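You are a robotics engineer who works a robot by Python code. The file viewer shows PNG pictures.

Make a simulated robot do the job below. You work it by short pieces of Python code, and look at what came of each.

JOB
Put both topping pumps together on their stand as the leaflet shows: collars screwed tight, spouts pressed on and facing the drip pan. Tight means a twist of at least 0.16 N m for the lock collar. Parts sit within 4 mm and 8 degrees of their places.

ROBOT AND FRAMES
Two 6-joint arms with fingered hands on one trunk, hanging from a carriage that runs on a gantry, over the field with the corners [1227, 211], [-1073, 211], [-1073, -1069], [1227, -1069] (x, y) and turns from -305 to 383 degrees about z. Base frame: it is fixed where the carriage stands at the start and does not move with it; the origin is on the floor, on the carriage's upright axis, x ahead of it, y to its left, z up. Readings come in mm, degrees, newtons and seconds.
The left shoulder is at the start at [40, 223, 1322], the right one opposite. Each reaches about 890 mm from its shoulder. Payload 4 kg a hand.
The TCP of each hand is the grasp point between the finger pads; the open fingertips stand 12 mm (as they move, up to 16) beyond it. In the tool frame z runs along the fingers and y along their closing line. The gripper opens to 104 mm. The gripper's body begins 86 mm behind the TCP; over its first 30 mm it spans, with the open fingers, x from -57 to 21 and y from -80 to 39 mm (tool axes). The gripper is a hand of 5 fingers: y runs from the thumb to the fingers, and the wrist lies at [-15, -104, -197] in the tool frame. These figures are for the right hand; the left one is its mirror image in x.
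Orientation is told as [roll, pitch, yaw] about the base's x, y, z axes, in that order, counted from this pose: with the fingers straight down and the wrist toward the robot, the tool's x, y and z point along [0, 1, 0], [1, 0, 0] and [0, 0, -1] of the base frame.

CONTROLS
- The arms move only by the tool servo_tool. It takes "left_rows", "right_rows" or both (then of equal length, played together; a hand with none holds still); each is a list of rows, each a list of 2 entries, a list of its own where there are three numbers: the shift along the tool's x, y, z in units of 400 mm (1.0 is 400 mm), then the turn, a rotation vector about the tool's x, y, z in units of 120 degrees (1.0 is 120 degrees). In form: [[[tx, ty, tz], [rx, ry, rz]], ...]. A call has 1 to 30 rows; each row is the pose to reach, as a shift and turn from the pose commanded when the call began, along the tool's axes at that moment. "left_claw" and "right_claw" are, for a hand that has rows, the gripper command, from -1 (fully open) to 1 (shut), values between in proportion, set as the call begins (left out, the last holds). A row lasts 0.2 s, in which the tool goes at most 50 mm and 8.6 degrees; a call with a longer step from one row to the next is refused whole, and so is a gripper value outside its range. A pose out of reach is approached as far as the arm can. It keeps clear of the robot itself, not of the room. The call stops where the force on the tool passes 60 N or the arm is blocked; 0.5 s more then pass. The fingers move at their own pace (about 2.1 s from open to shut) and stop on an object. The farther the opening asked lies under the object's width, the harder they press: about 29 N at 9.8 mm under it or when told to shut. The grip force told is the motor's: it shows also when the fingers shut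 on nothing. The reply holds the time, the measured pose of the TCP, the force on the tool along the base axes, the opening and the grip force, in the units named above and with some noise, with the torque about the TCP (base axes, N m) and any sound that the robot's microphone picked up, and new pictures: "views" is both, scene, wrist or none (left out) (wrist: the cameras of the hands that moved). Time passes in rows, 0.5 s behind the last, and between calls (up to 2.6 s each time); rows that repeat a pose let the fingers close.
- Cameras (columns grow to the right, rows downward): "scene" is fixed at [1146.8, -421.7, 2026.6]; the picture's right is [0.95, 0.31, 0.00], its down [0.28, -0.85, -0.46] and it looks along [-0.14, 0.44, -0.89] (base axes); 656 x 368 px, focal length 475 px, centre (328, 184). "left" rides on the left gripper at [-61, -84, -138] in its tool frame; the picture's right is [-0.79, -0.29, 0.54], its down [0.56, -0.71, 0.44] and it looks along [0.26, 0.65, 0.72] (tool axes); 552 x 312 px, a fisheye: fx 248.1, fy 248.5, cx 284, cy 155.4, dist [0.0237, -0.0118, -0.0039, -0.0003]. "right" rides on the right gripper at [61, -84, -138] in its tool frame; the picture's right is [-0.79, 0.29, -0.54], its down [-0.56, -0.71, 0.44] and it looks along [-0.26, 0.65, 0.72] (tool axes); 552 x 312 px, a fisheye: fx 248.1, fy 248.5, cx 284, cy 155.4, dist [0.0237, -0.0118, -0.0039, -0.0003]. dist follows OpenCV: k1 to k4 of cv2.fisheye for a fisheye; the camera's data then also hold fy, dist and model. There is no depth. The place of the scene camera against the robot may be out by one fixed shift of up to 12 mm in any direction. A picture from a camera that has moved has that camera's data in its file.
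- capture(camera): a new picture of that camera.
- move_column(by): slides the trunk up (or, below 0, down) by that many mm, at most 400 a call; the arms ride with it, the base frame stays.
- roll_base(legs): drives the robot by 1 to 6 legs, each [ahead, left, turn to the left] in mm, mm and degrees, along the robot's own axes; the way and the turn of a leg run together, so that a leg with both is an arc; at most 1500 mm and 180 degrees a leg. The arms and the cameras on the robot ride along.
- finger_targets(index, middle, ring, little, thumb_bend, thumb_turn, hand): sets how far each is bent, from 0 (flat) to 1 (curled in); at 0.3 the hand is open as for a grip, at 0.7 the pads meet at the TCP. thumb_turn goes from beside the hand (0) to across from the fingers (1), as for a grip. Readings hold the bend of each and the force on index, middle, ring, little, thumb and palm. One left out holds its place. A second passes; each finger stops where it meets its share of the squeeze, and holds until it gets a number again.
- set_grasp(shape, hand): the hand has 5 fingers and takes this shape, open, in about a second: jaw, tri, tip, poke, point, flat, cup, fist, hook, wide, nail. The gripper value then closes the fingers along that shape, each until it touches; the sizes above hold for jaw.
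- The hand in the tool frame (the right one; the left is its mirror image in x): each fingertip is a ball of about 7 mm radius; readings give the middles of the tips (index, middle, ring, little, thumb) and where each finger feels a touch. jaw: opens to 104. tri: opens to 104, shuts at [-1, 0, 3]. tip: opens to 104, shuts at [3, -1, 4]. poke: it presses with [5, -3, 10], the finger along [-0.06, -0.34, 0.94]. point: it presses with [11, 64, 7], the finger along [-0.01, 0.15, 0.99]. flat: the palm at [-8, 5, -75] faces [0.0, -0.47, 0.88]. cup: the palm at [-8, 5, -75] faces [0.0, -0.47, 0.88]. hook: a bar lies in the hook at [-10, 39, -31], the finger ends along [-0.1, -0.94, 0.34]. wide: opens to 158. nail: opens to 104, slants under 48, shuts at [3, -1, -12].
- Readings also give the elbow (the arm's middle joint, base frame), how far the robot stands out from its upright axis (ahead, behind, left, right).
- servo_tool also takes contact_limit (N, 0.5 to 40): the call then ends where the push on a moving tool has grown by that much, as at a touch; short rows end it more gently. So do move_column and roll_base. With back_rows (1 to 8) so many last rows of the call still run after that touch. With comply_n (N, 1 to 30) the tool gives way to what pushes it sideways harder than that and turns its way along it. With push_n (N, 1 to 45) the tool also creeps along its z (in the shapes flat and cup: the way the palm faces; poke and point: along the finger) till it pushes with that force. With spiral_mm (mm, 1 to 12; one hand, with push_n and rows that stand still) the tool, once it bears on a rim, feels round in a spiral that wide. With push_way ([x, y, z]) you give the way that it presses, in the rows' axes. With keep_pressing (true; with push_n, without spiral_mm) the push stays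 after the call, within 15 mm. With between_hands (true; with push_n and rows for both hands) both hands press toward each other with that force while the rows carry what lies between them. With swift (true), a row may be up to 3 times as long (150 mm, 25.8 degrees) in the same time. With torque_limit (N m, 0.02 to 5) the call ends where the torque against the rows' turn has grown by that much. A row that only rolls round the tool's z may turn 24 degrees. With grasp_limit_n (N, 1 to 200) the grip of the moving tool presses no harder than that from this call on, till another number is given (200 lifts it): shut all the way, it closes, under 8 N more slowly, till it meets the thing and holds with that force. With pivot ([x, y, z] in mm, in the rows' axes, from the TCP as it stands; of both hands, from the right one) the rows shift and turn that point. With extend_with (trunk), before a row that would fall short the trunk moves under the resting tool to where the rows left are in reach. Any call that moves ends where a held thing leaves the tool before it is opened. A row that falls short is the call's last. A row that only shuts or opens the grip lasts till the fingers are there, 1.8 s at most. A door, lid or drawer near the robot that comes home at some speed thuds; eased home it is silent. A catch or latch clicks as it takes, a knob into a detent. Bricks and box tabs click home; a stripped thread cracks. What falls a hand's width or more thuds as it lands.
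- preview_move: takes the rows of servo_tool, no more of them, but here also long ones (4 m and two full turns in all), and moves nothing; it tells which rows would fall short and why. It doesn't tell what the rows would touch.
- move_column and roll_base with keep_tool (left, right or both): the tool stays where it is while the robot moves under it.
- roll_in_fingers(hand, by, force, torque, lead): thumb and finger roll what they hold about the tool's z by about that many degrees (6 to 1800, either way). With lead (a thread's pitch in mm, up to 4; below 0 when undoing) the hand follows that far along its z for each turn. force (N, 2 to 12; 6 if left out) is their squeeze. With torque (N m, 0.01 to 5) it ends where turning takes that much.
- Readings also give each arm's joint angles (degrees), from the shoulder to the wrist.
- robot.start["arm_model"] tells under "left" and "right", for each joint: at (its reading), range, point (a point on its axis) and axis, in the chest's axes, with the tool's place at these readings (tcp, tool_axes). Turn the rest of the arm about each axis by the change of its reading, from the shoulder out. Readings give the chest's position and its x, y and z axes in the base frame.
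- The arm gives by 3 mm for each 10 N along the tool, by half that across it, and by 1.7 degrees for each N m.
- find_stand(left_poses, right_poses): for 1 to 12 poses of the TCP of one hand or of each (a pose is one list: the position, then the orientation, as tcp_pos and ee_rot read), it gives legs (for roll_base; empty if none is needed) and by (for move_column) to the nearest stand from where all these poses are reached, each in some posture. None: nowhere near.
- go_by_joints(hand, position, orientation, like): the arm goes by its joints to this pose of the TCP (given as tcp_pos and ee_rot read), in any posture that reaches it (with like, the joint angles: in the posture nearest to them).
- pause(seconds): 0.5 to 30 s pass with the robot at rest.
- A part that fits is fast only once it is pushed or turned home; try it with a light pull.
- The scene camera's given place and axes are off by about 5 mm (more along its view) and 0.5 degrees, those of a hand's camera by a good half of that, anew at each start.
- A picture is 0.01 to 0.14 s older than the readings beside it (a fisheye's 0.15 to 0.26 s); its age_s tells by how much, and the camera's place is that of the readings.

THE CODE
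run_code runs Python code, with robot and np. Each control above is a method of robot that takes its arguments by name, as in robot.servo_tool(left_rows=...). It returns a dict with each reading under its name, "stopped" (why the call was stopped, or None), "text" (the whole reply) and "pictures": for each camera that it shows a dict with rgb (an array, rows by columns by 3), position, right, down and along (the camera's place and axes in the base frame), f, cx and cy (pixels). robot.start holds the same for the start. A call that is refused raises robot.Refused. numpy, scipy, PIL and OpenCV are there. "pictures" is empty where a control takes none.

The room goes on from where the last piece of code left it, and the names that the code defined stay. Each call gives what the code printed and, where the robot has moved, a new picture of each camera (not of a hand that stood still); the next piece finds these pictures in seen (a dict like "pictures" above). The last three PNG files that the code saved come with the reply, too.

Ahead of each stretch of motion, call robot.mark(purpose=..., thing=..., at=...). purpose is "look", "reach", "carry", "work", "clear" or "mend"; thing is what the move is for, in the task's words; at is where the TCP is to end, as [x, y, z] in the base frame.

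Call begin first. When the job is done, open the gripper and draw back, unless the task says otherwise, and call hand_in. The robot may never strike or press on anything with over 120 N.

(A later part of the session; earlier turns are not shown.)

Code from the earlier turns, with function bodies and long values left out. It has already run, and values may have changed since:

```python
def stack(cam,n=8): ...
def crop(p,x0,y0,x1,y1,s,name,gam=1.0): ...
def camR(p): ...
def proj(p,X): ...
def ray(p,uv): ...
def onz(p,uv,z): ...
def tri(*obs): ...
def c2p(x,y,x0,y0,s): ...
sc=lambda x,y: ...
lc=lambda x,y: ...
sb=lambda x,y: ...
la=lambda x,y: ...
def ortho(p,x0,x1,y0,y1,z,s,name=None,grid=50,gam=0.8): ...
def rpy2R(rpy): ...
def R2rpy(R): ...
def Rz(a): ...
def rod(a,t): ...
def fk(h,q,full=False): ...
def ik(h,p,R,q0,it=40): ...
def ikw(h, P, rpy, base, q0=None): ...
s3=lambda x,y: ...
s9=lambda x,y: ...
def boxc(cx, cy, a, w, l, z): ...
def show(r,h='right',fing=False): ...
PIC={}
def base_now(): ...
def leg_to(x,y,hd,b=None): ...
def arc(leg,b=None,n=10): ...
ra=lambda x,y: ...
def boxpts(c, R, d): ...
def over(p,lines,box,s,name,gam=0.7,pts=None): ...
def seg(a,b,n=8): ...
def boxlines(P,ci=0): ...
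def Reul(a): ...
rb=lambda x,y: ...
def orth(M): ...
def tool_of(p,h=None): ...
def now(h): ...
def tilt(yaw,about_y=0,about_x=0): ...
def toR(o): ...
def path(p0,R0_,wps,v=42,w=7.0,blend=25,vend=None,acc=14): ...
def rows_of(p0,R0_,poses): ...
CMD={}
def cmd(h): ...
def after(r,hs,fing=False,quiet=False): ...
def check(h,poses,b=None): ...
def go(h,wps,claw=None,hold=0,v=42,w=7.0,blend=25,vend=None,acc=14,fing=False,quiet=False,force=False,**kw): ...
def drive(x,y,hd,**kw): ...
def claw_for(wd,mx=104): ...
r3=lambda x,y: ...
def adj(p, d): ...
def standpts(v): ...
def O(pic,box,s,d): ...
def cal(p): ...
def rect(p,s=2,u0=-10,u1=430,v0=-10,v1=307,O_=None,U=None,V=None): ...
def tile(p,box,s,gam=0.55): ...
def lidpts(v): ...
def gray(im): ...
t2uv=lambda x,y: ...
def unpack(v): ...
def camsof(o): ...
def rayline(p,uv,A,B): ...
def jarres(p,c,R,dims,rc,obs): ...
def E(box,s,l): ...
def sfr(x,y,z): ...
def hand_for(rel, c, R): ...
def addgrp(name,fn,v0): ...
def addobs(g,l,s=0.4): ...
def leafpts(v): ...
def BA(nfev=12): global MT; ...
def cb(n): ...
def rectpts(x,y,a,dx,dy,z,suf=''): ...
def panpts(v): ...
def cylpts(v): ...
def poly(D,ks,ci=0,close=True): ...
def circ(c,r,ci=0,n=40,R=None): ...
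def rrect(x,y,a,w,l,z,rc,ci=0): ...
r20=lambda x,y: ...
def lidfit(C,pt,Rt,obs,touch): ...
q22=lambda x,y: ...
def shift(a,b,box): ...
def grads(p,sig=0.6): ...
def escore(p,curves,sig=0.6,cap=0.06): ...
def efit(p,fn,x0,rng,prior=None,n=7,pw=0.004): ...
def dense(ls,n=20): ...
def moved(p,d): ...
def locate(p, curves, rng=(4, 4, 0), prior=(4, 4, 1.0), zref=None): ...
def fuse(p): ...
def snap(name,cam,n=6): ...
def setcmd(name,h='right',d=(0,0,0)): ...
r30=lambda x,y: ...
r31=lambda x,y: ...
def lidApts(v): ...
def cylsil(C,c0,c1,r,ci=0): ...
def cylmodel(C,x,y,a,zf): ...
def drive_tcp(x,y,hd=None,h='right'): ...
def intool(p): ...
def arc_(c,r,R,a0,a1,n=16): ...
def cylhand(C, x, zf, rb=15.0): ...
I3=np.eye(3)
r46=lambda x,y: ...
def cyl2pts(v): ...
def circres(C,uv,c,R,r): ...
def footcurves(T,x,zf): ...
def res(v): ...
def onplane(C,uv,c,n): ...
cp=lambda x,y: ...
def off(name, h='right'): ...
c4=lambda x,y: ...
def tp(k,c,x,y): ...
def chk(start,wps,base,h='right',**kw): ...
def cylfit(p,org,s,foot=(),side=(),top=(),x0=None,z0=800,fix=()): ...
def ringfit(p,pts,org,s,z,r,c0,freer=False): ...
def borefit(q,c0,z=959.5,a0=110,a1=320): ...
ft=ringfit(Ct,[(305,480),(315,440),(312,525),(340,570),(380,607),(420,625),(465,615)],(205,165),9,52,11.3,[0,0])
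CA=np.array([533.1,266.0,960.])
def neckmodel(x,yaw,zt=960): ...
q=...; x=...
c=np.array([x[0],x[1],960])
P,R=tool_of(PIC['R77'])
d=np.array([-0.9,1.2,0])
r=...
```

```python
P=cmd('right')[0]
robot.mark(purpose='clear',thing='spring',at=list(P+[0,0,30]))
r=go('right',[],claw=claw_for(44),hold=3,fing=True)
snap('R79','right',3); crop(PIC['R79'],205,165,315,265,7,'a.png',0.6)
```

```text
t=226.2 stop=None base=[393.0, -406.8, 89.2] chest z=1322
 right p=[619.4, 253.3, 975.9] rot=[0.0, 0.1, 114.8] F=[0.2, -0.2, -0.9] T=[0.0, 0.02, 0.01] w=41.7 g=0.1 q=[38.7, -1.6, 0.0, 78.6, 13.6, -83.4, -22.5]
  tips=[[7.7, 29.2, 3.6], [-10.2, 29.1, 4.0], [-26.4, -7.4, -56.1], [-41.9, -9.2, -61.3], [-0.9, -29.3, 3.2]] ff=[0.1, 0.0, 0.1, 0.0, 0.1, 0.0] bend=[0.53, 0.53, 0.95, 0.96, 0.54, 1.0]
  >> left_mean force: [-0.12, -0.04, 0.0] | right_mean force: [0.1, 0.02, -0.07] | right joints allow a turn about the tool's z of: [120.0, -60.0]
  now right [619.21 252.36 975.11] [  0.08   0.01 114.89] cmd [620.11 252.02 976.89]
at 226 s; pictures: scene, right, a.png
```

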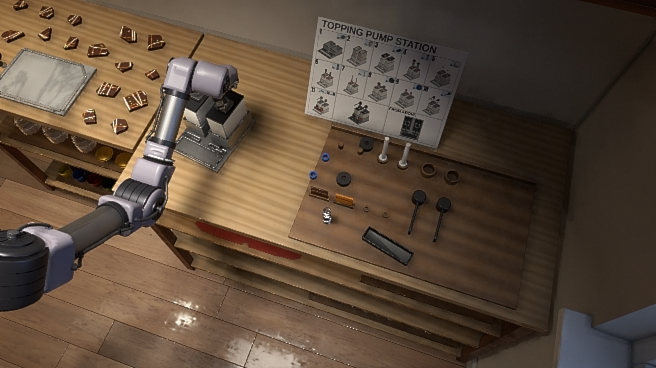

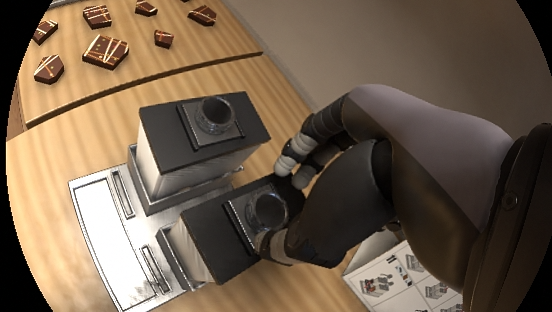

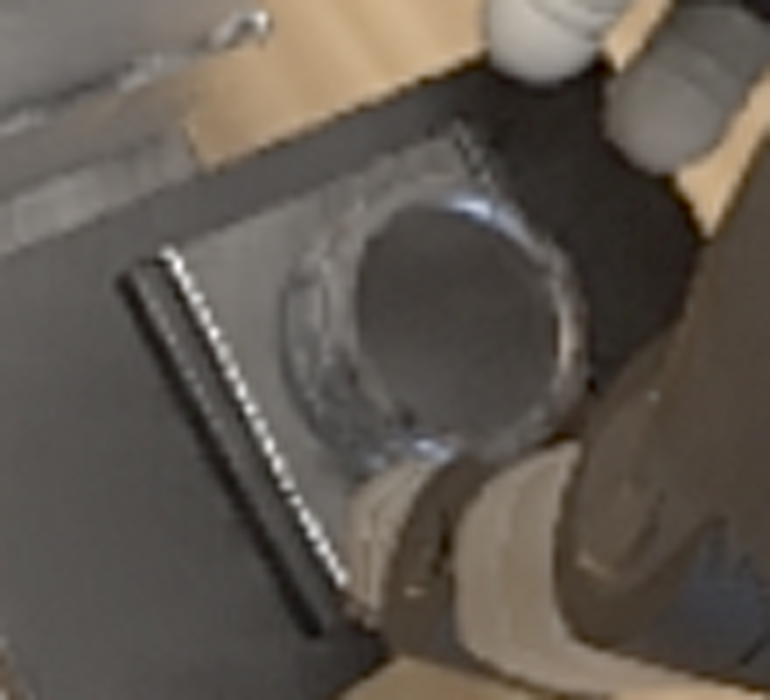

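```python
P=cmd('right')[0]
robot.mark(purpose='reach',thing='spring',at=[987,64,865])
r=go('right',[(P+[12,-5,25],None),((760,170,985),108),((975,70,935),100),((987,64,925),100)],hold=1,vend=8)
snap('R80','right',6); crop(PIC['R80'],180,150,320,290,7,'a.png',0.7)
```

```text
t=229.6 stop=None base=[393.0, -406.8, 89.2] chest z=1322
 right p=[986.3, 65.1, 922.8] rot=[-0.1, -0.1, 100.1] F=[-0.4, 0.2, -0.7] T=[-0.02, 0.03, 0.02] w=41.7 g=0.0 q=[1.1, 59.2, 0.0, 87.9, 68.6, -53.9, -15.9]
  >> right joints allow a turn about the tool's z of: [170.0, -60.0]
  now right [985.26  64.11 923.87] [ -0.04  -0.16 100.09] cmd [987.  64. 925.]
at 230 s; pictures: scene, right, a.png
```

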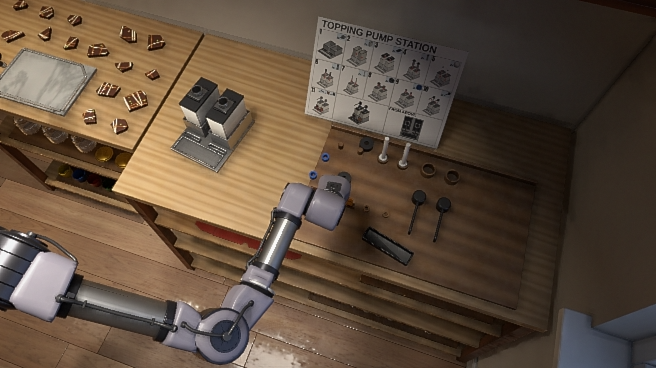

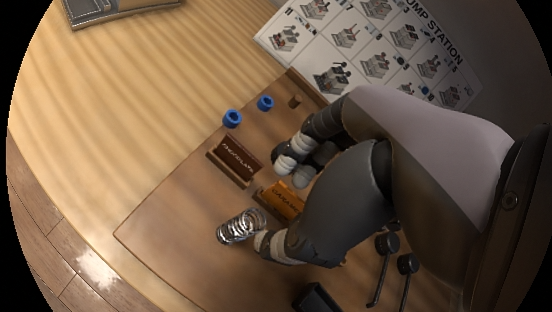

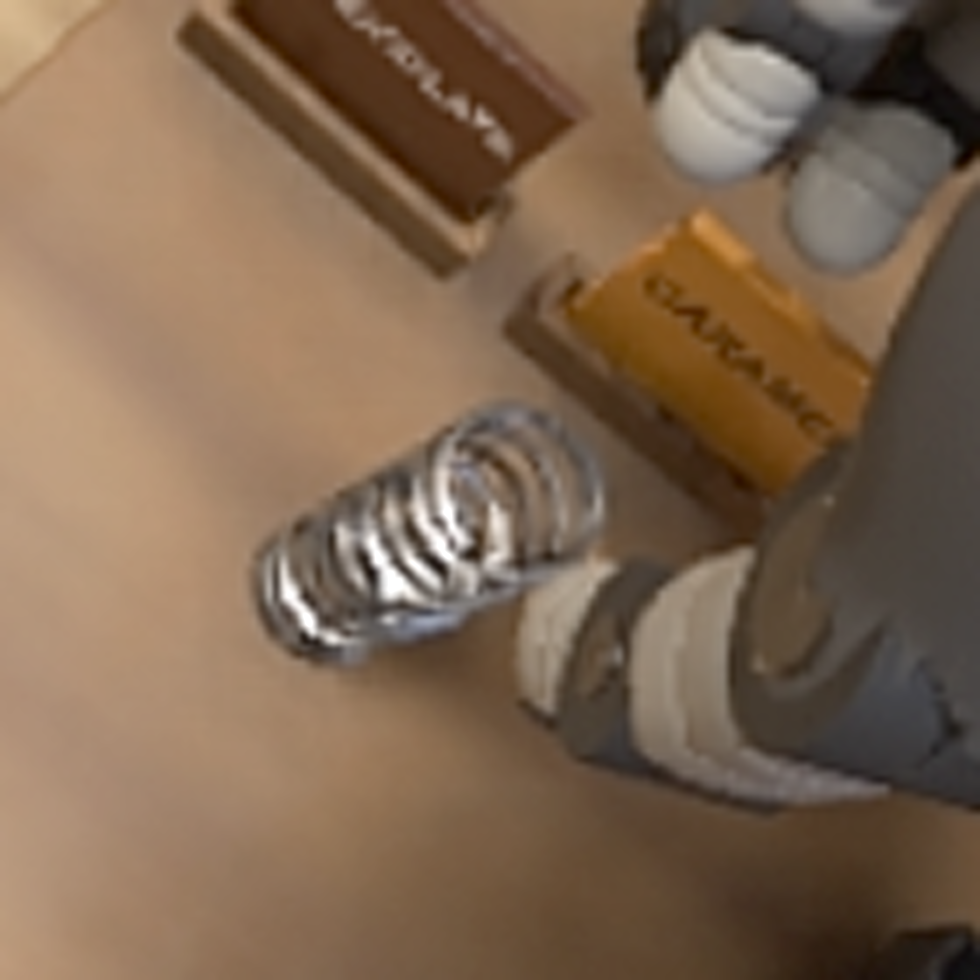

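```python
p=cal(PIC['R80'])
xs=cylfit(p,(180,150),7,[(252,580),(262,548),(268,630),(300,660),(335,668)],[(330,498),(420,447),(400,648),(480,612)],[(510,398),(555,415),(592,455),(607,500),(598,540)],[987,64,11.3,67],z0=812)
R=tilt(100); o=off('R80'); Pg=np.array([xs[0],xs[1],861])+o-R@np.array([-1.2,0.7,3.7])
assert np.linalg.norm(xs[:2]-[987,64])<6
robot.mark(purpose='reach',thing='spring',at=list(Pg))
r=go('right',[(Pg+[0,0,38],R),(Pg,R)],v=25,vend=6,quiet=True)
r=go('right',[],claw=1,hold=5,grasp_limit_n=7,fing=True)
snap('R81','right',4); crop(PIC['R81'],210,150,330,270,8,'a.png',0.7)
if 10<r['right_gripper_width']<22:
    P=cmd('right')[0]; R=tilt(120); Ph=CA+[0,0,13]-R@np.array([-2,0.7,52.7])
    robot.mark(purpose='carry',thing='spring',at=list(Ph-[0,0,45]))
    r=go('right',[(P+[0,0,50],None),((770,160,1005),108),((620,235,1050),116),(Ph+[12,-5,18],R),(Ph,R)],hold=2,fing=True,vend=6)
    snap('R82','right',6); crop(PIC['R82'],205,165,315,265,9,'b.png',0.7)
```

```text
fit [988.36  64.49  11.56  66.3 ] res [ 0.1  0.1 -0.3  0.   0.2  0.  -0.5  0.4 -0.3  0.4 -0.  -0.1  0.1 -0.3]
t=233.2 stop=None base=[393.0, -406.8, 89.2] chest z=1322
 right p=[988.6, 64.0, 866.3] rot=[-0.1, -0.1, 100.1] F=[-0.4, 0.0, -0.8] T=[0.01, 0.06, 0.01] w=12.9 g=5.9 q=[4.3, 51.2, 0.0, 79.6, 65.2, -53.0, -24.1]
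  tips=[[7.1, 11.5, 3.9], [-10.0, 10.5, 4.1], [-27.0, -6.2, -62.2], [-41.8, -8.9, -68.5], [-1.3, -18.0, 3.1]] ff=[4.4, 2.5, 0.0, 0.0, 6.5, 0.0] bend=[0.65, 0.67, 1.0, 1.0, 0.62, 1.0]
  >> left_mean force: [-0.21, 0.0, -0.06] | right_mean force: [0.05, 0.07, 0.09] | right_touch: [[3.6, 7.4, 4.3], [-6.3, 7.2, 4.8], -, -, [-1.0, -12.3, 2.7]] | right joints allow a turn about the tool's z of: [160.0, -50.0]
  now right [988.03  64.36 866.39] [ -0.14  -0.17 100.07] cmd [988.52  62.99 866.36]
t=237.4 stop=None base=[393.0, -406.8, 89.2] chest z=1322
 right p=[532.3, 264.8, 1025.5] rot=[-0.2, -0.2, 119.8] F=[-0.1, -0.3, 0.0] T=[-0.01, 0.0, 0.0] w=12.2 g=6.1 q=[44.6, -11.9, 0.0, 76.2, 6.1, -87.2, -23.3]
  tips=[[7.1, 11.5, 3.9], [-10.0, 10.5, 4.1], [-27.4, -3.8, -66.0], [-42.2, -6.9, -69.4], [-0.2, -18.0, 2.7]] ff=[5.4, 3.2, 0.1, 0.2, 7.5, 0.0] bend=[0.66, 0.67, 1.0, 1.0, 0.63, 1.0]
  >> left_mean force: [-0.14, -0.01, 0.01] | right_mean force: [-0.09, 0.15, 0.09] | right_touch: [[3.8, 7.9, 4.0], [-7.2, 6.7, 4.3], -, -, [-1.8, -13.2, 3.2]] | right joints allow a turn about the tool's z of: [30.0, -60.0]
  now right [ 530.83  264.44 1025.03] [ -0.11  -0.15 119.79] cmd [ 531.72  264.39 1025.7 ]
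at 237 s; pictures: scene, right, a.png, b.png
```

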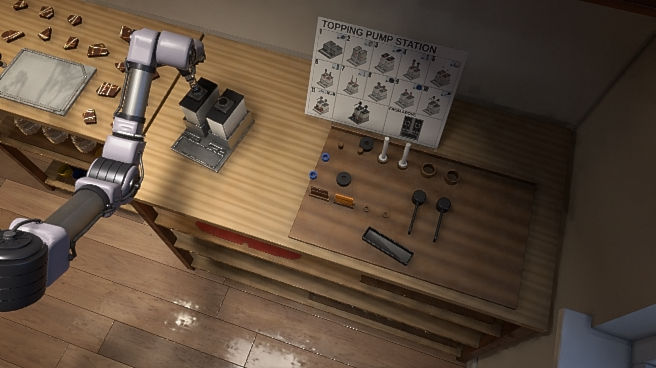

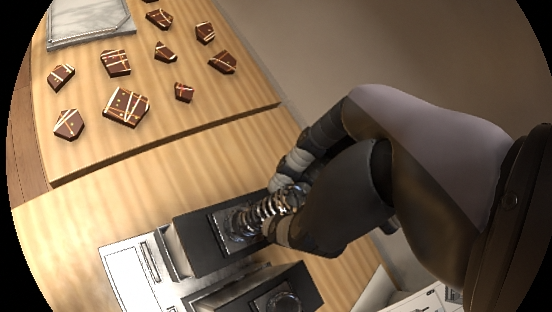

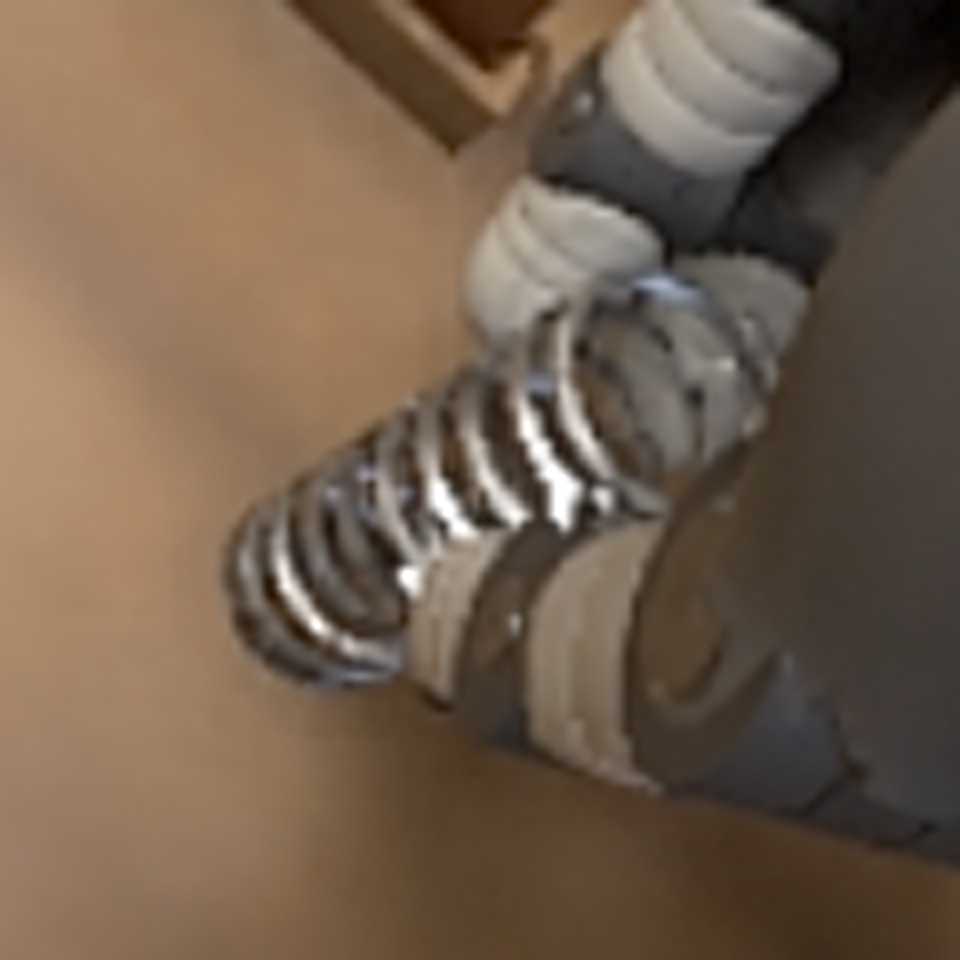

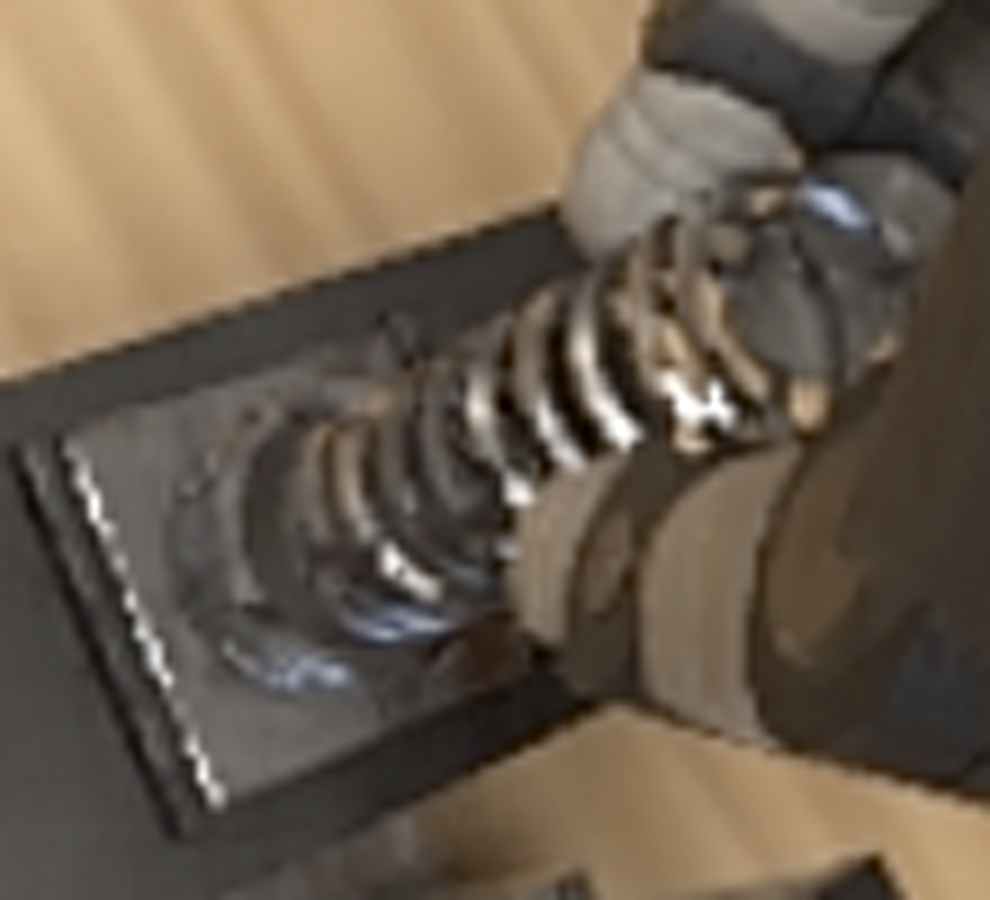

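```python
Ct=intool(PIC['R81']); f1=ringfit(Ct,[(222,590),(232,545),(232,635),(270,672),(320,690),(370,686)],(210,150),8,53.6,11.5,[0,0])
t1=ringfit(Ct,[(555,360),(585,295),(655,272),(735,320),(775,395),(590,470),(650,512)],(210,150),8,-12.7,11.5,[0,0])
Ct=intool(PIC['R82']); ft=ringfit(Ct,[(288,490),(297,445),(296,550),(330,610),(375,643),(425,640)],(205,165),9,53.6,11.5,[0,0])
q=cal(PIC['R82']); P,R=tool_of(PIC['R82'])
x,s=efit(q,lambda x:neckmodel(x,x[2]),[533,266,-10],[2,2,0],None); print(x,s); bo,s=borefit(q,CA,960,130,300); print(bo,s,P+R@ft,P+R@f1)
c=np.array([x[0],x[1],960])
over(q,circ(c,12.6)+circ(c,15.3,1)+circ(P+R@ft,11.5,2),(218,195,273,250),16,'a.png',0.5)
```

```text
ring [-2.82 -1.35 11.5 ] [ 0.1 -0.4  0.5 -0.1 -0.4  0.2]
ring [-2.21 -0.66 11.46] [-0.2 -0.3 -0.4 -0.7 -0.6 -0.4 -1.1]
ring [-1.68 -1.44 11.51] [-0.1  0.7 -0.5 -0.1  0.6  0. ]
[532.31 266.59 -10.49] 0.4590224078786764
[532.5  266.45 960.  ] 0.4707881002247678 [533.79 264.42 971.67] [534.72 265.06 971.67]
at 237 s; pictures: a.png
```

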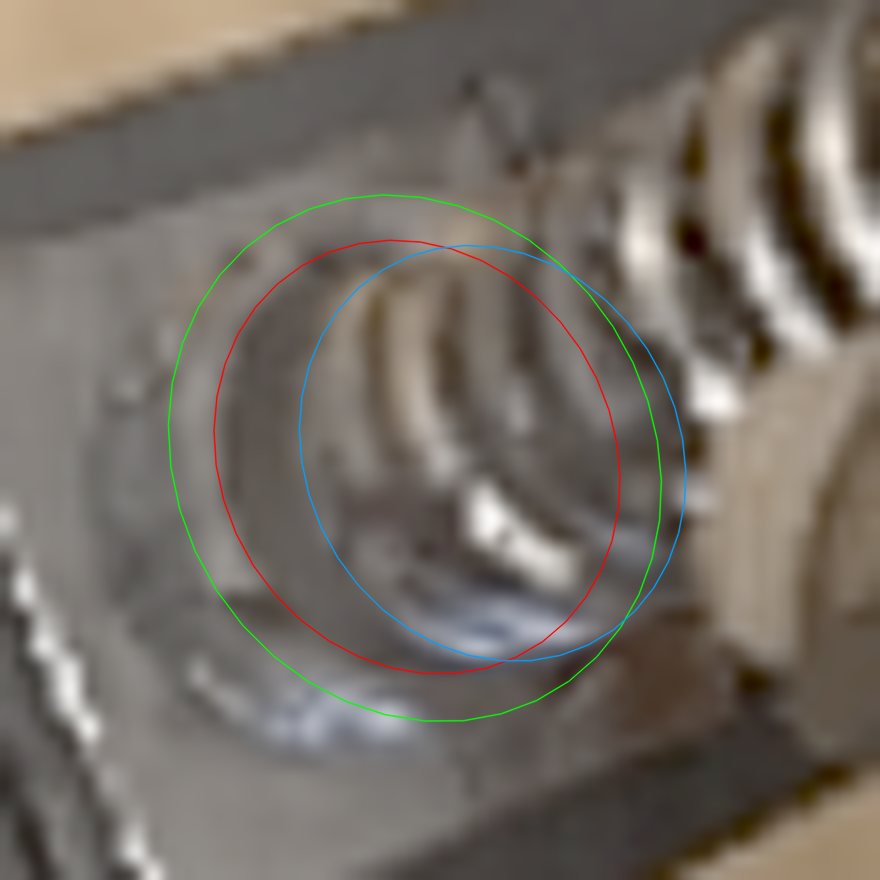

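```python
P=cmd('right')[0]+[-1.8,2.3,0]
robot.mark(purpose='carry',thing='spring',at=list(P-[0,0,47]))
r=go('right',[(P-[0,0,3],None),(P-[0,0,19],None)],v=3.5,acc=4,blend=1,vend=4,contact_limit=2,quiet=True); print(r['stopped'])
if not r['stopped']:
    r=go('right',[(P-[0,0,48],None)],v=5,acc=5,contact_limit=2,quiet=True)
show(r,fing=True)
snap('R83','right',4); crop(PIC['R83'],205,165,315,265,9,'a.png',0.7)
```

```text
stopped in row 6 (right hand): the force on the tool changed by as much as was asked; the commanded pose now lies on the row's line, as far along as the tool got
t=239.0 stop=stopped in row 6 (right hand): the force on the tool changed by as much as was asked; the commanded pose now lies on the row's line, as far along as the tool got base=[393.0, -406.8, 89.2] chest z=1322
 right p=[529.0, 267.0, 1013.8] rot=[-0.2, -0.2, 119.7] F=[0.7, 0.5, 0.3] T=[0.04, 0.03, -0.01] w=12.3 g=7.2 q=[44.3, -12.0, 0.0, 74.4, 6.0, -85.1, -23.5]
  tips=[[7.1, 11.5, 3.9], [-10.0, 10.5, 4.1], [-27.4, -3.8, -66.0], [-42.2, -6.9, -69.4], [-0.2, -18.0, 2.7]] ff=[5.5, 3.4, 0.0, 0.1, 7.9, 0.0] bend=[0.66, 0.67, 1.0, 1.0, 0.63, 1.0]
  >> right_touch: [[3.8, 8.0, 4.0], [-6.6, 7.0, 4.4], -, -, [-0.8, -13.0, 3.2]] | right joints allow a turn about the tool's z of: [30.0, -60.0] | stopped in row 6 (right hand): the force on the tool changed by as much as was asked; the commanded pose now lies on the row's line, as far along as the tool got
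at 239 s; pictures: scene, right, a.png
```

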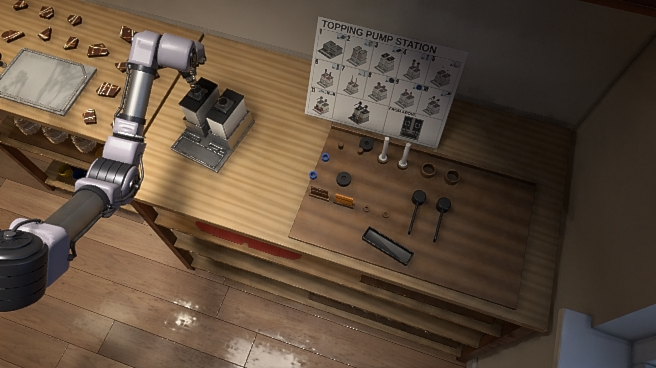

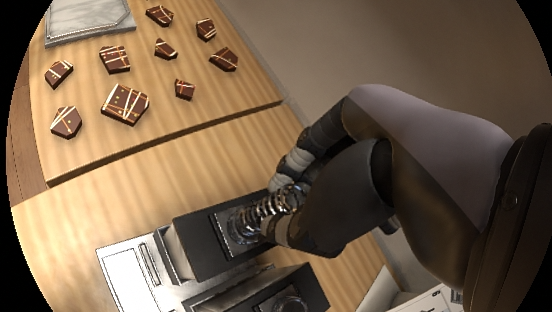

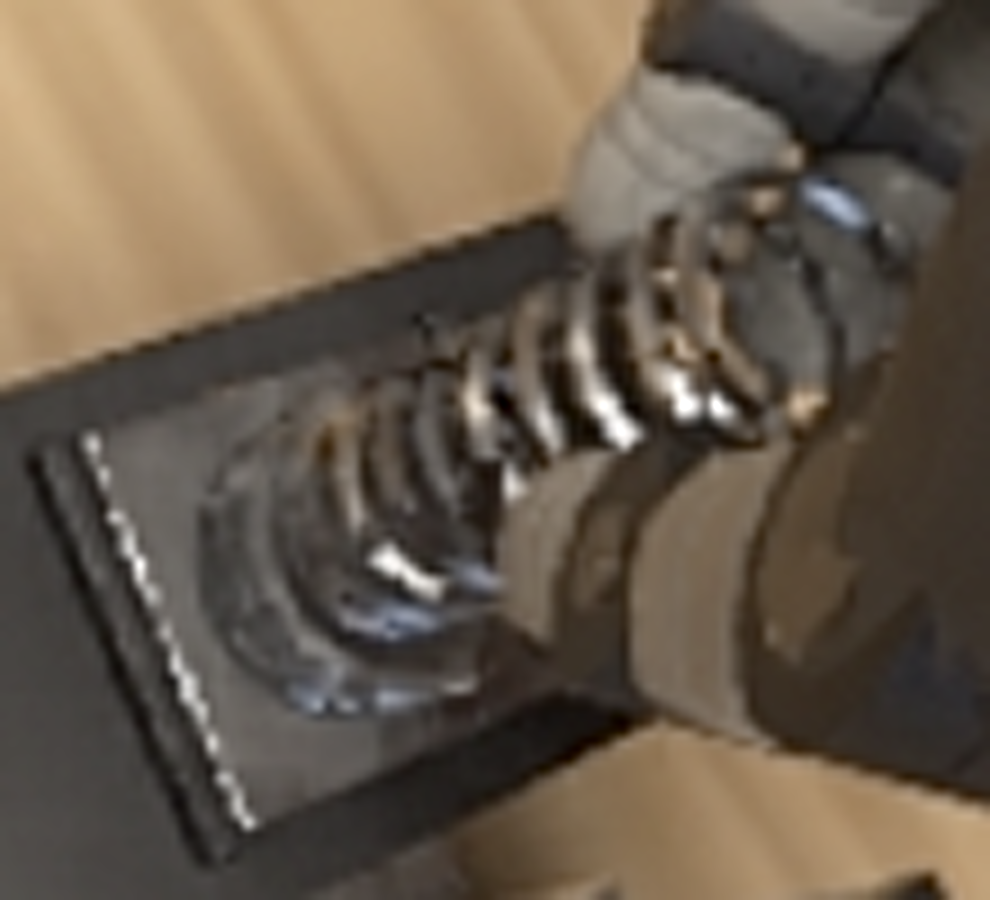

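```python
q=cal(PIC['R83']); P,R=tool_of(PIC['R83'])
x,s=efit(q,lambda x:neckmodel(x,x[2]),[533,266,-10],[2,2,0],None); print(x,s); bo,s=borefit(q,CA,960,200,340); print(bo,s,P+R@ft,P+R@f1)
c=np.array([x[0],x[1],960])
over(q,circ(c,12.6)+circ(c,15.3,1)+circ(P+R@ft,11.5,2),(220,195,275,250),16,'a.png',0.5)
ortho(q,510,555,245,290,960,20,'b.png',5,0.5)
```

```text
[532.17 265.39 -10.75] 0.503571505018282
[532.56 265.28 960.  ] 0.500242353835696 [531.26 266.26 960.59] [532.19 266.9  960.6 ]
at 239 s; pictures: a.png, b.png
```

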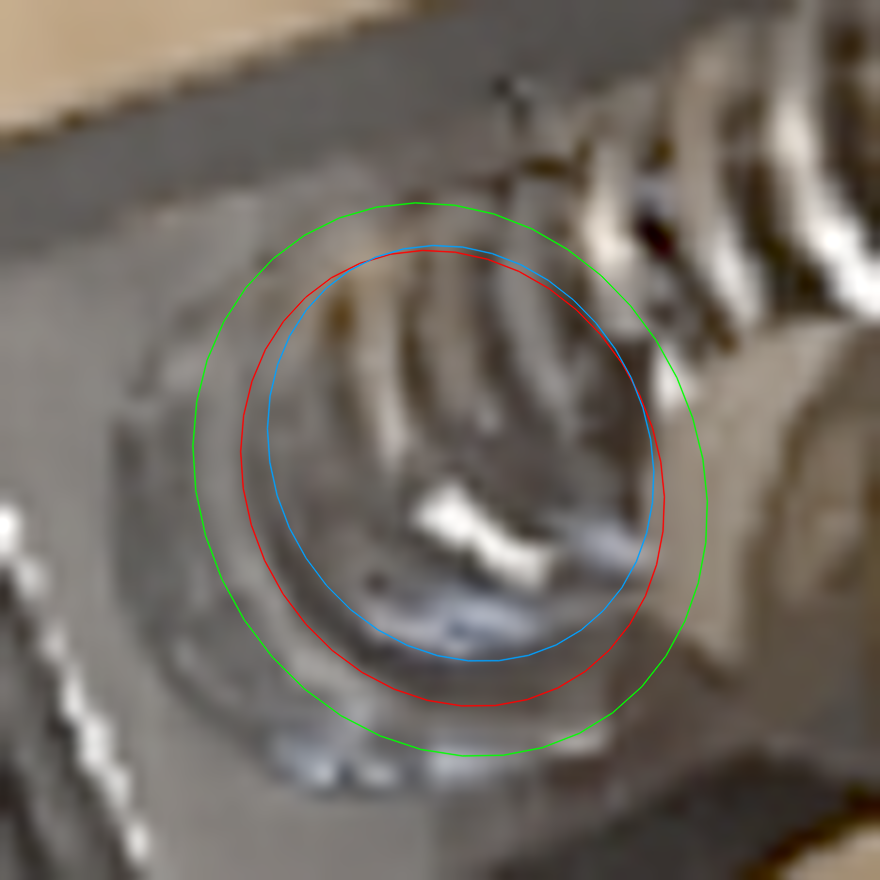

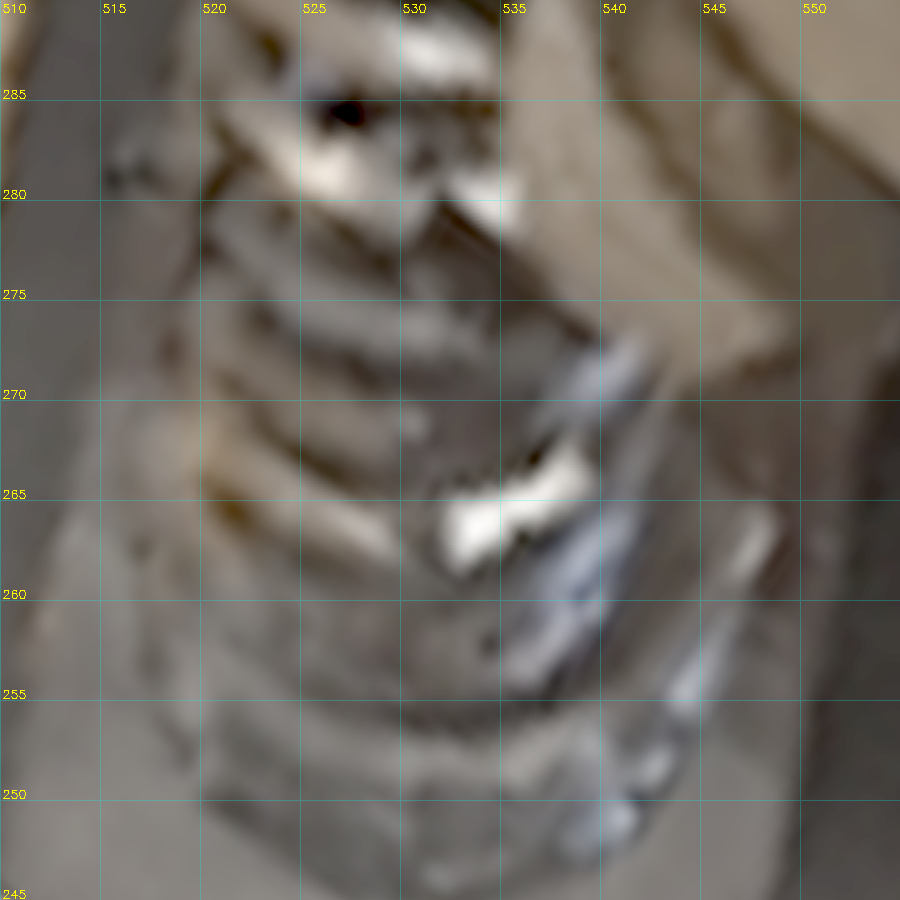

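```python
P,R=tool_of(PIC['R83']); CMD['right']=(P.copy(),R.copy()); d=np.array([1.4,-0.8,0])
robot.mark(purpose='carry',thing='spring',at=list(P+d-[0,0,36]))
r=go('right',[(P+d*0.5+[0,0,1.5],None),(P+d+[0,0,1],None),(P+d-[0,0,7],None)],v=2,acc=2,blend=0.3,vend=2,contact_limit=2,quiet=True); print(r['stopped'])
if not r['stopped']:
    r=go('right',[(P+d-[0,0,36],None)],v=5,acc=5,contact_limit=2,quiet=True)
    if not r['stopped']:
        robot.mark(purpose='clear',thing='spring',at=list(P+d-[0,0,36]))
        r=go('right',[],claw=claw_for(44),hold=3,quiet=True)
show(r,fing=True)
snap('R84','right',4); crop(PIC['R84'],205,165,315,265,9,'a.png',0.7)
crop(PIC['R69'],20,10,200,180,6,'b.png',0.6); crop(PIC['R70'],20,0,200,130,6,'c.png',0.6)
```

```text
stopped in row 5 (right hand): the force on the tool changed by as much as was asked; the commanded pose now lies on the row's line, as far along as the tool got
t=240.5 stop=stopped in row 5 (right hand): the force on the tool changed by as much as was asked; the commanded pose now lies on the row's line, as far along as the tool got base=[393.0, -406.8, 89.2] chest z=1322
 right p=[530.9, 266.5, 1014.2] rot=[-0.1, -0.2, 119.8] F=[-0.3, -0.3, 1.0] T=[0.01, 0.01, -0.01] w=12.3 g=7.1 q=[44.2, -11.8, 0.0, 74.6, 6.2, -85.3, -23.6]
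  tips=[[7.1, 11.5, 3.9], [-10.0, 10.5, 4.1], [-27.4, -3.8, -66.0], [-42.2, -6.9, -69.4], [-0.9, -17.7, 3.4]] ff=[4.7, 4.1, 0.0, 0.1, 7.6, 0.1] bend=[0.66, 0.67, 1.0, 1.0, 0.63, 1.0]
  >> right_touch: [[4.2, 8.4, 3.9], [-6.3, 6.9, 4.0], -, -, [-0.9, -13.7, 3.1]] | right joints allow a turn about the tool's z of: [30.0, -60.0] | stopped in row 5 (right hand): the force on the tool changed by as much as was asked; the commanded pose now lies on the row's line, as far along as the tool got
at 241 s; pictures: scene, a.png, b.png, c.png
```

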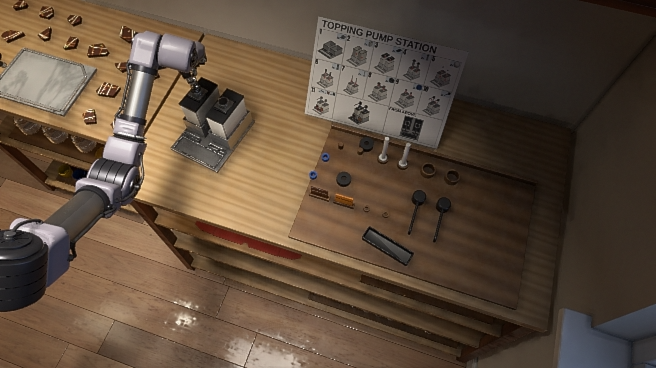

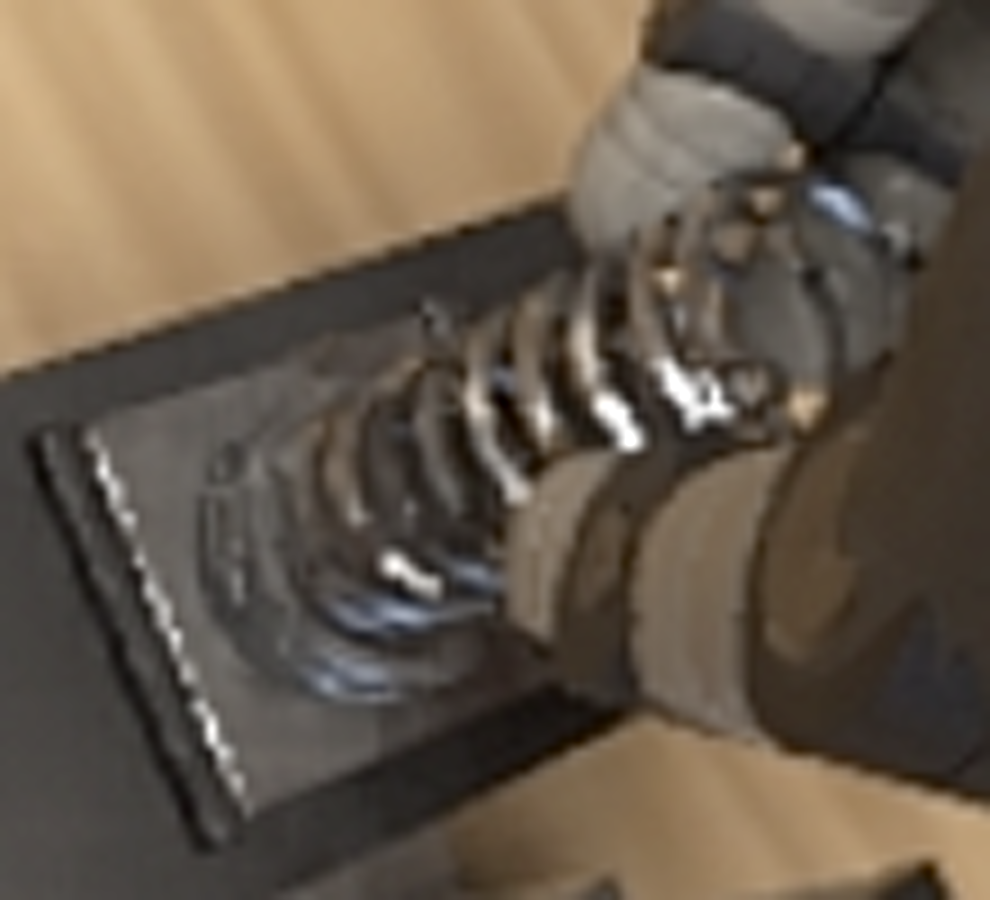

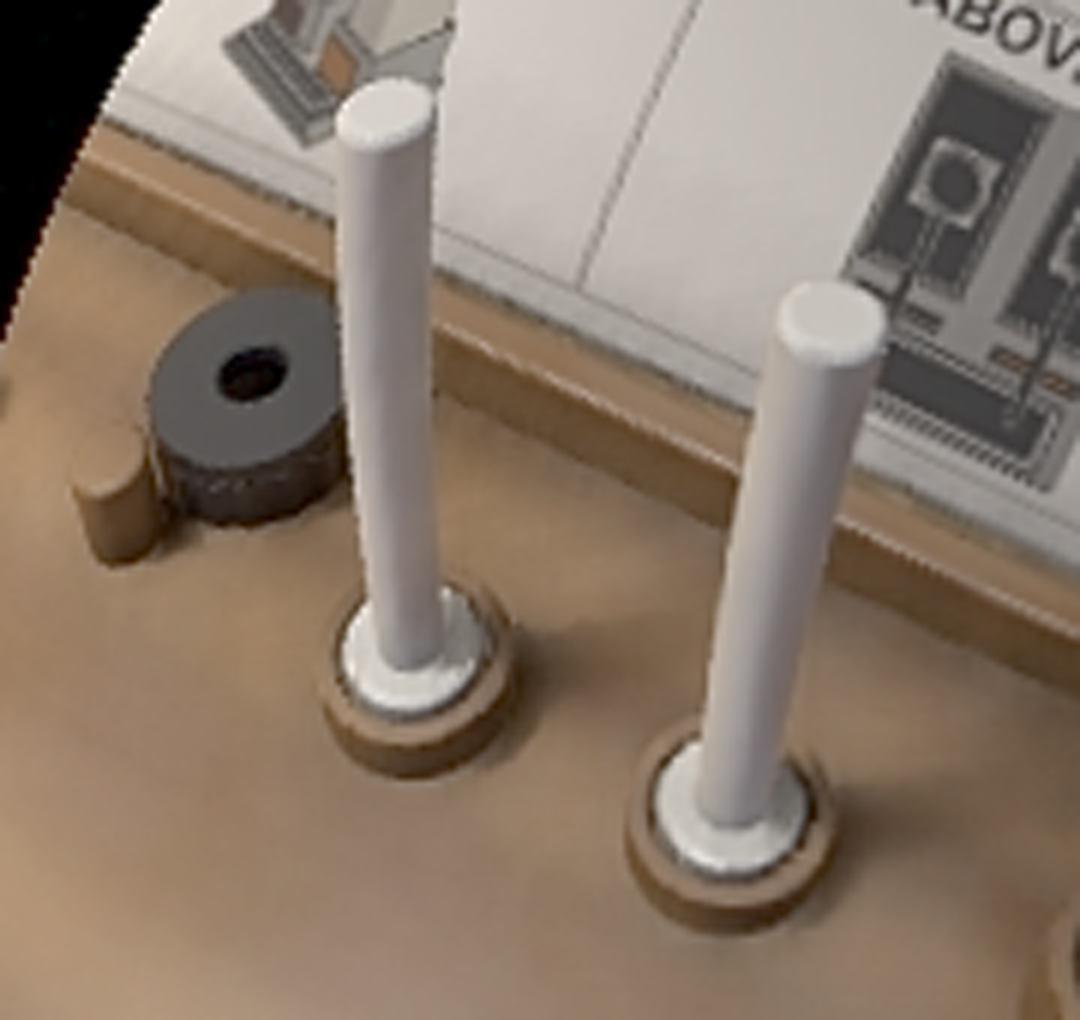

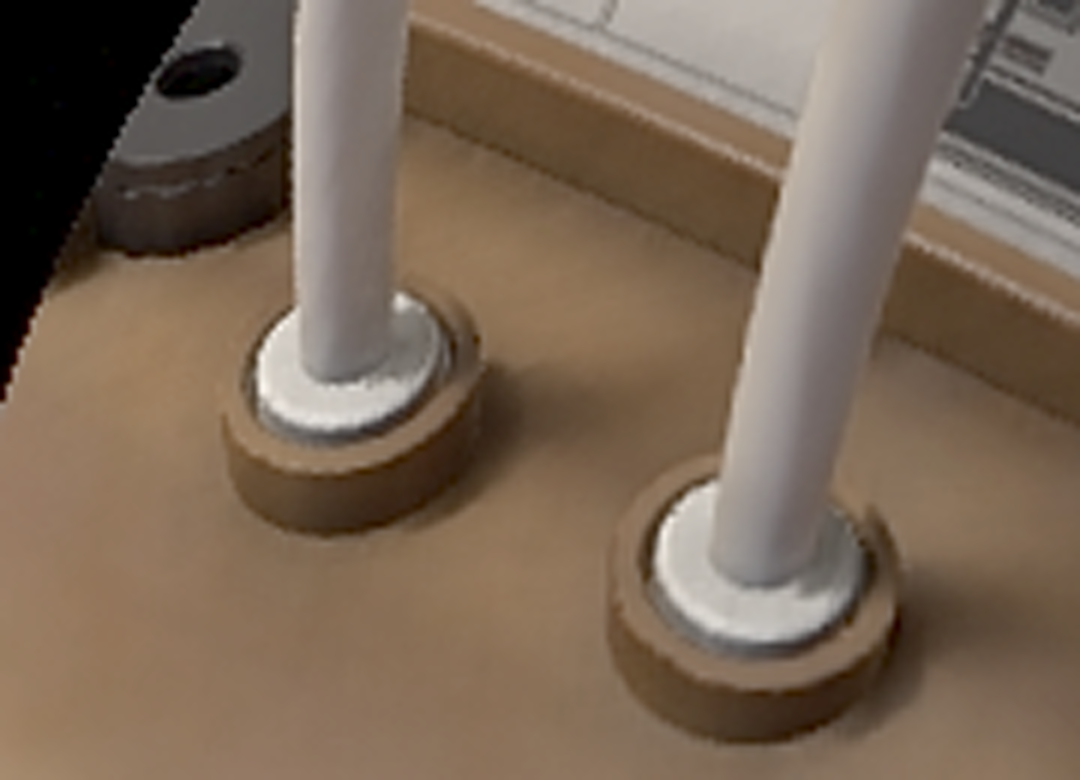

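```python
q=cal(PIC['R84']); P,R=tool_of(PIC['R84'])
x,s=efit(q,lambda x:neckmodel(x,x[2]),[533,266,-10],[2,2,0],None); print(x,s); bo,s=borefit(q,CA,960,200,340); print(bo,s,P+R@ft,P+R@f1)
c=np.array([x[0],x[1],960])
over(q,circ(c,12.6)+circ(c,15.3,1)+circ(P+R@ft,11.5,2),(220,195,275,250),16,'a.png',0.5)
ortho(q,510,555,245,290,960,20,'b.png',5,0.5)
ortho(cal(PIC['R79']),600,645,230,275,960,20,'c.png',5,0.5)
```

```text
[532.44 265.88 -10.41] 0.493743114061693
[533.01 265.52 960.  ] 0.4654383754183179 [532.64 265.97 960.54] [533.58 266.61 960.54]
at 241 s; pictures: a.png, b.png, c.png
```

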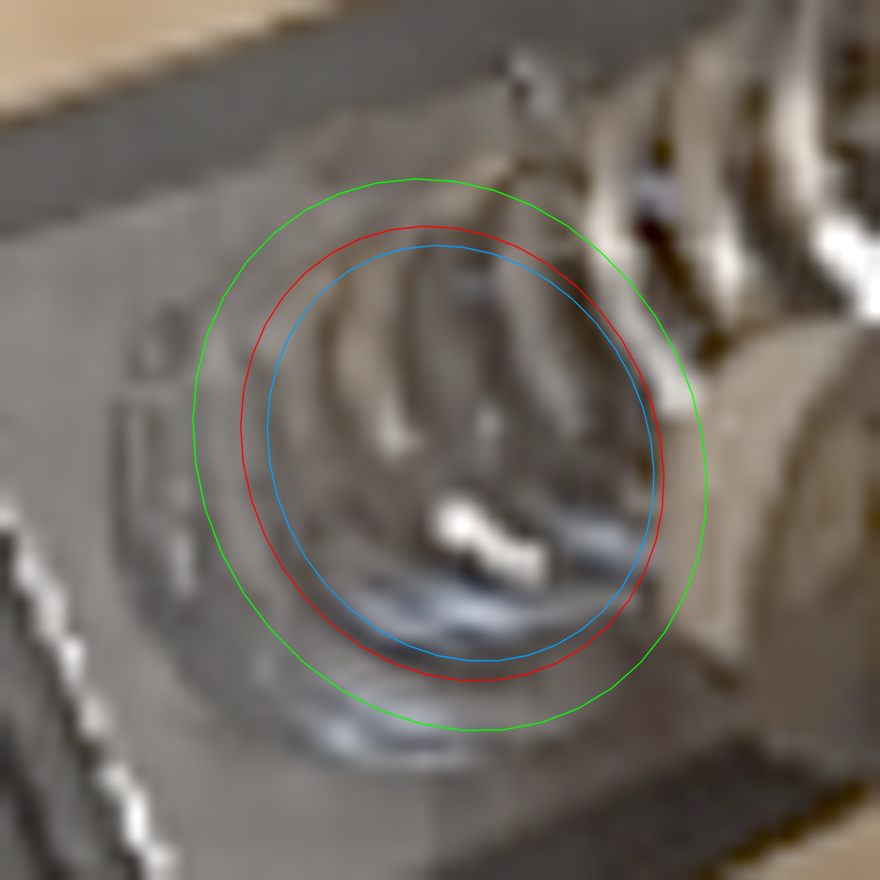

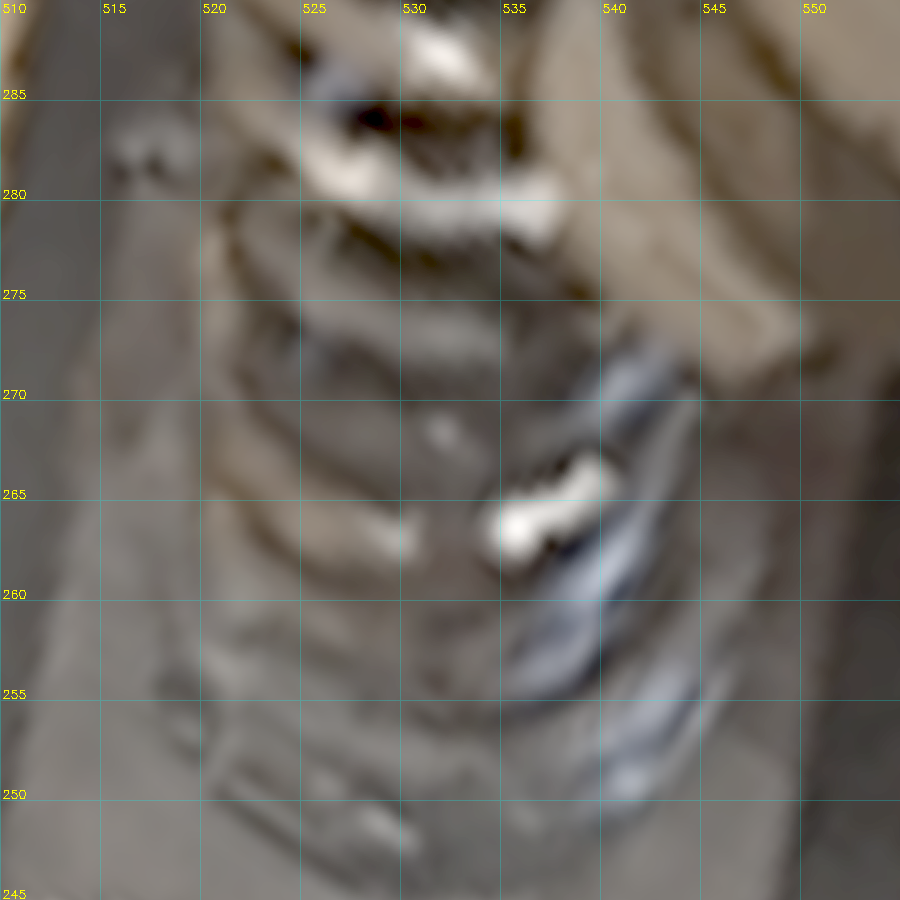

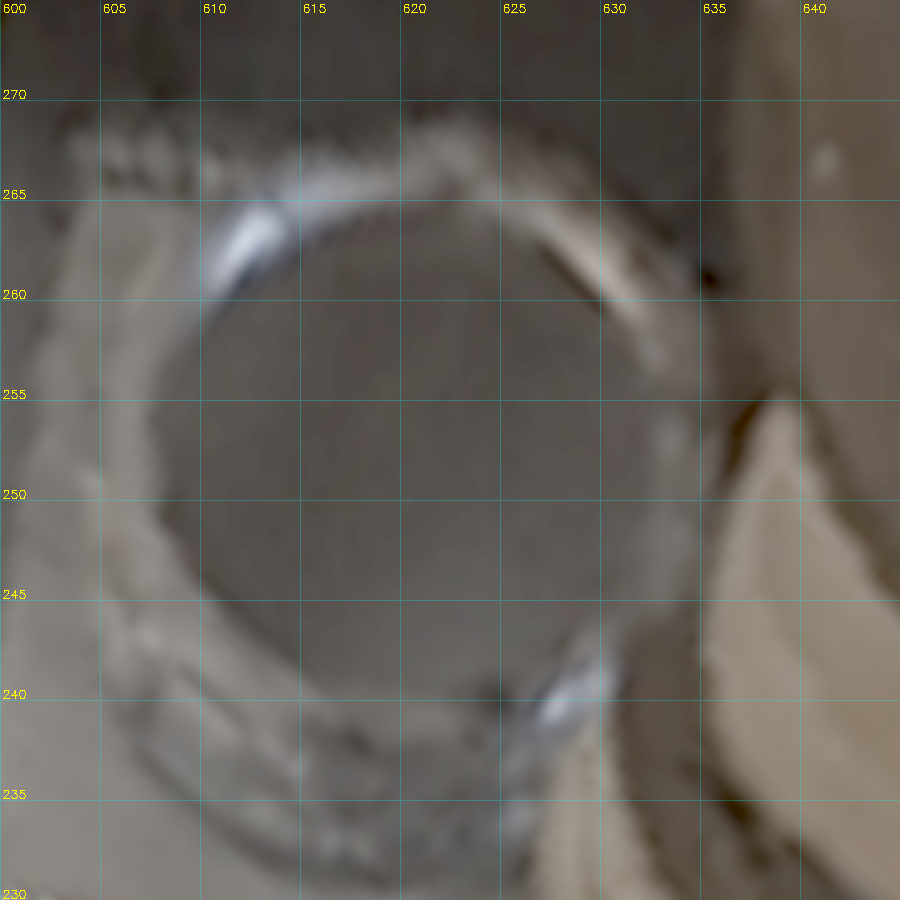

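```python
P,R=tool_of(PIC['R84']); CMD['right']=(P.copy(),R.copy())
robot.mark(purpose='carry',thing='spring',at=list(P-[0,0,36]))
def wiggle(h,rad,n=12,a0=0,push=2,turns=1.0,tail=2,**kw):
    P,R=cmd(h); t=np.arange(1,n+1)/n; rr=rad*np.minimum(1,t*n/2); an=np.radians(a0)+2*np.pi*turns*t
    poses=[(P+[r_*np.cos(a_),r_*np.sin(a_),0],R) for r_,a_ in zip(rr,an)]+[(P,R)]*tail
    r=robot.servo_tool(**{h+'_rows':rows_of(P,R,poses)},push_n=push,**kw); CMD.pop(h,None); after(r,[h],True); return r
r=wiggle('right',1.6,n=9,a0=-130,push=2,tail=1)
snap('R85','right',4); crop(PIC['R85'],205,165,315,265,9,'a.png',0.7)
```

```text
t=243.0 stop=None base=[393.0, -406.8, 89.2] chest z=1322
 right p=[530.8, 266.4, 1013.9] rot=[-0.1, -0.2, 119.8] F=[2.0, -0.9, 1.8] T=[0.01, -0.01, 0.0] w=11.8 g=7.0 q=[44.1, -11.8, 0.0, 74.7, 6.2, -85.3, -23.6]
  tips=[[6.5, 12.3, 4.8], [-10.0, 10.5, 4.1], [-27.4, -3.8, -66.0], [-42.2, -6.9, -69.4], [-0.9, -17.7, 3.4]] ff=[5.4, 4.0, 0.0, 0.0, 8.0, 0.0] bend=[0.65, 0.67, 1.0, 1.0, 0.63, 1.0]
  >> right_touch: [[4.0, 7.5, 5.4], [-6.3, 7.1, 2.4], -, -, [-1.1, -12.9, 2.4]] | right joints allow a turn about the tool's z of: [30.0, -60.0]
  now right [ 529.98  265.69 1013.87] [ -0.04  -0.16 119.84] cmd None
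at 243 s; pictures: scene, a.png
```

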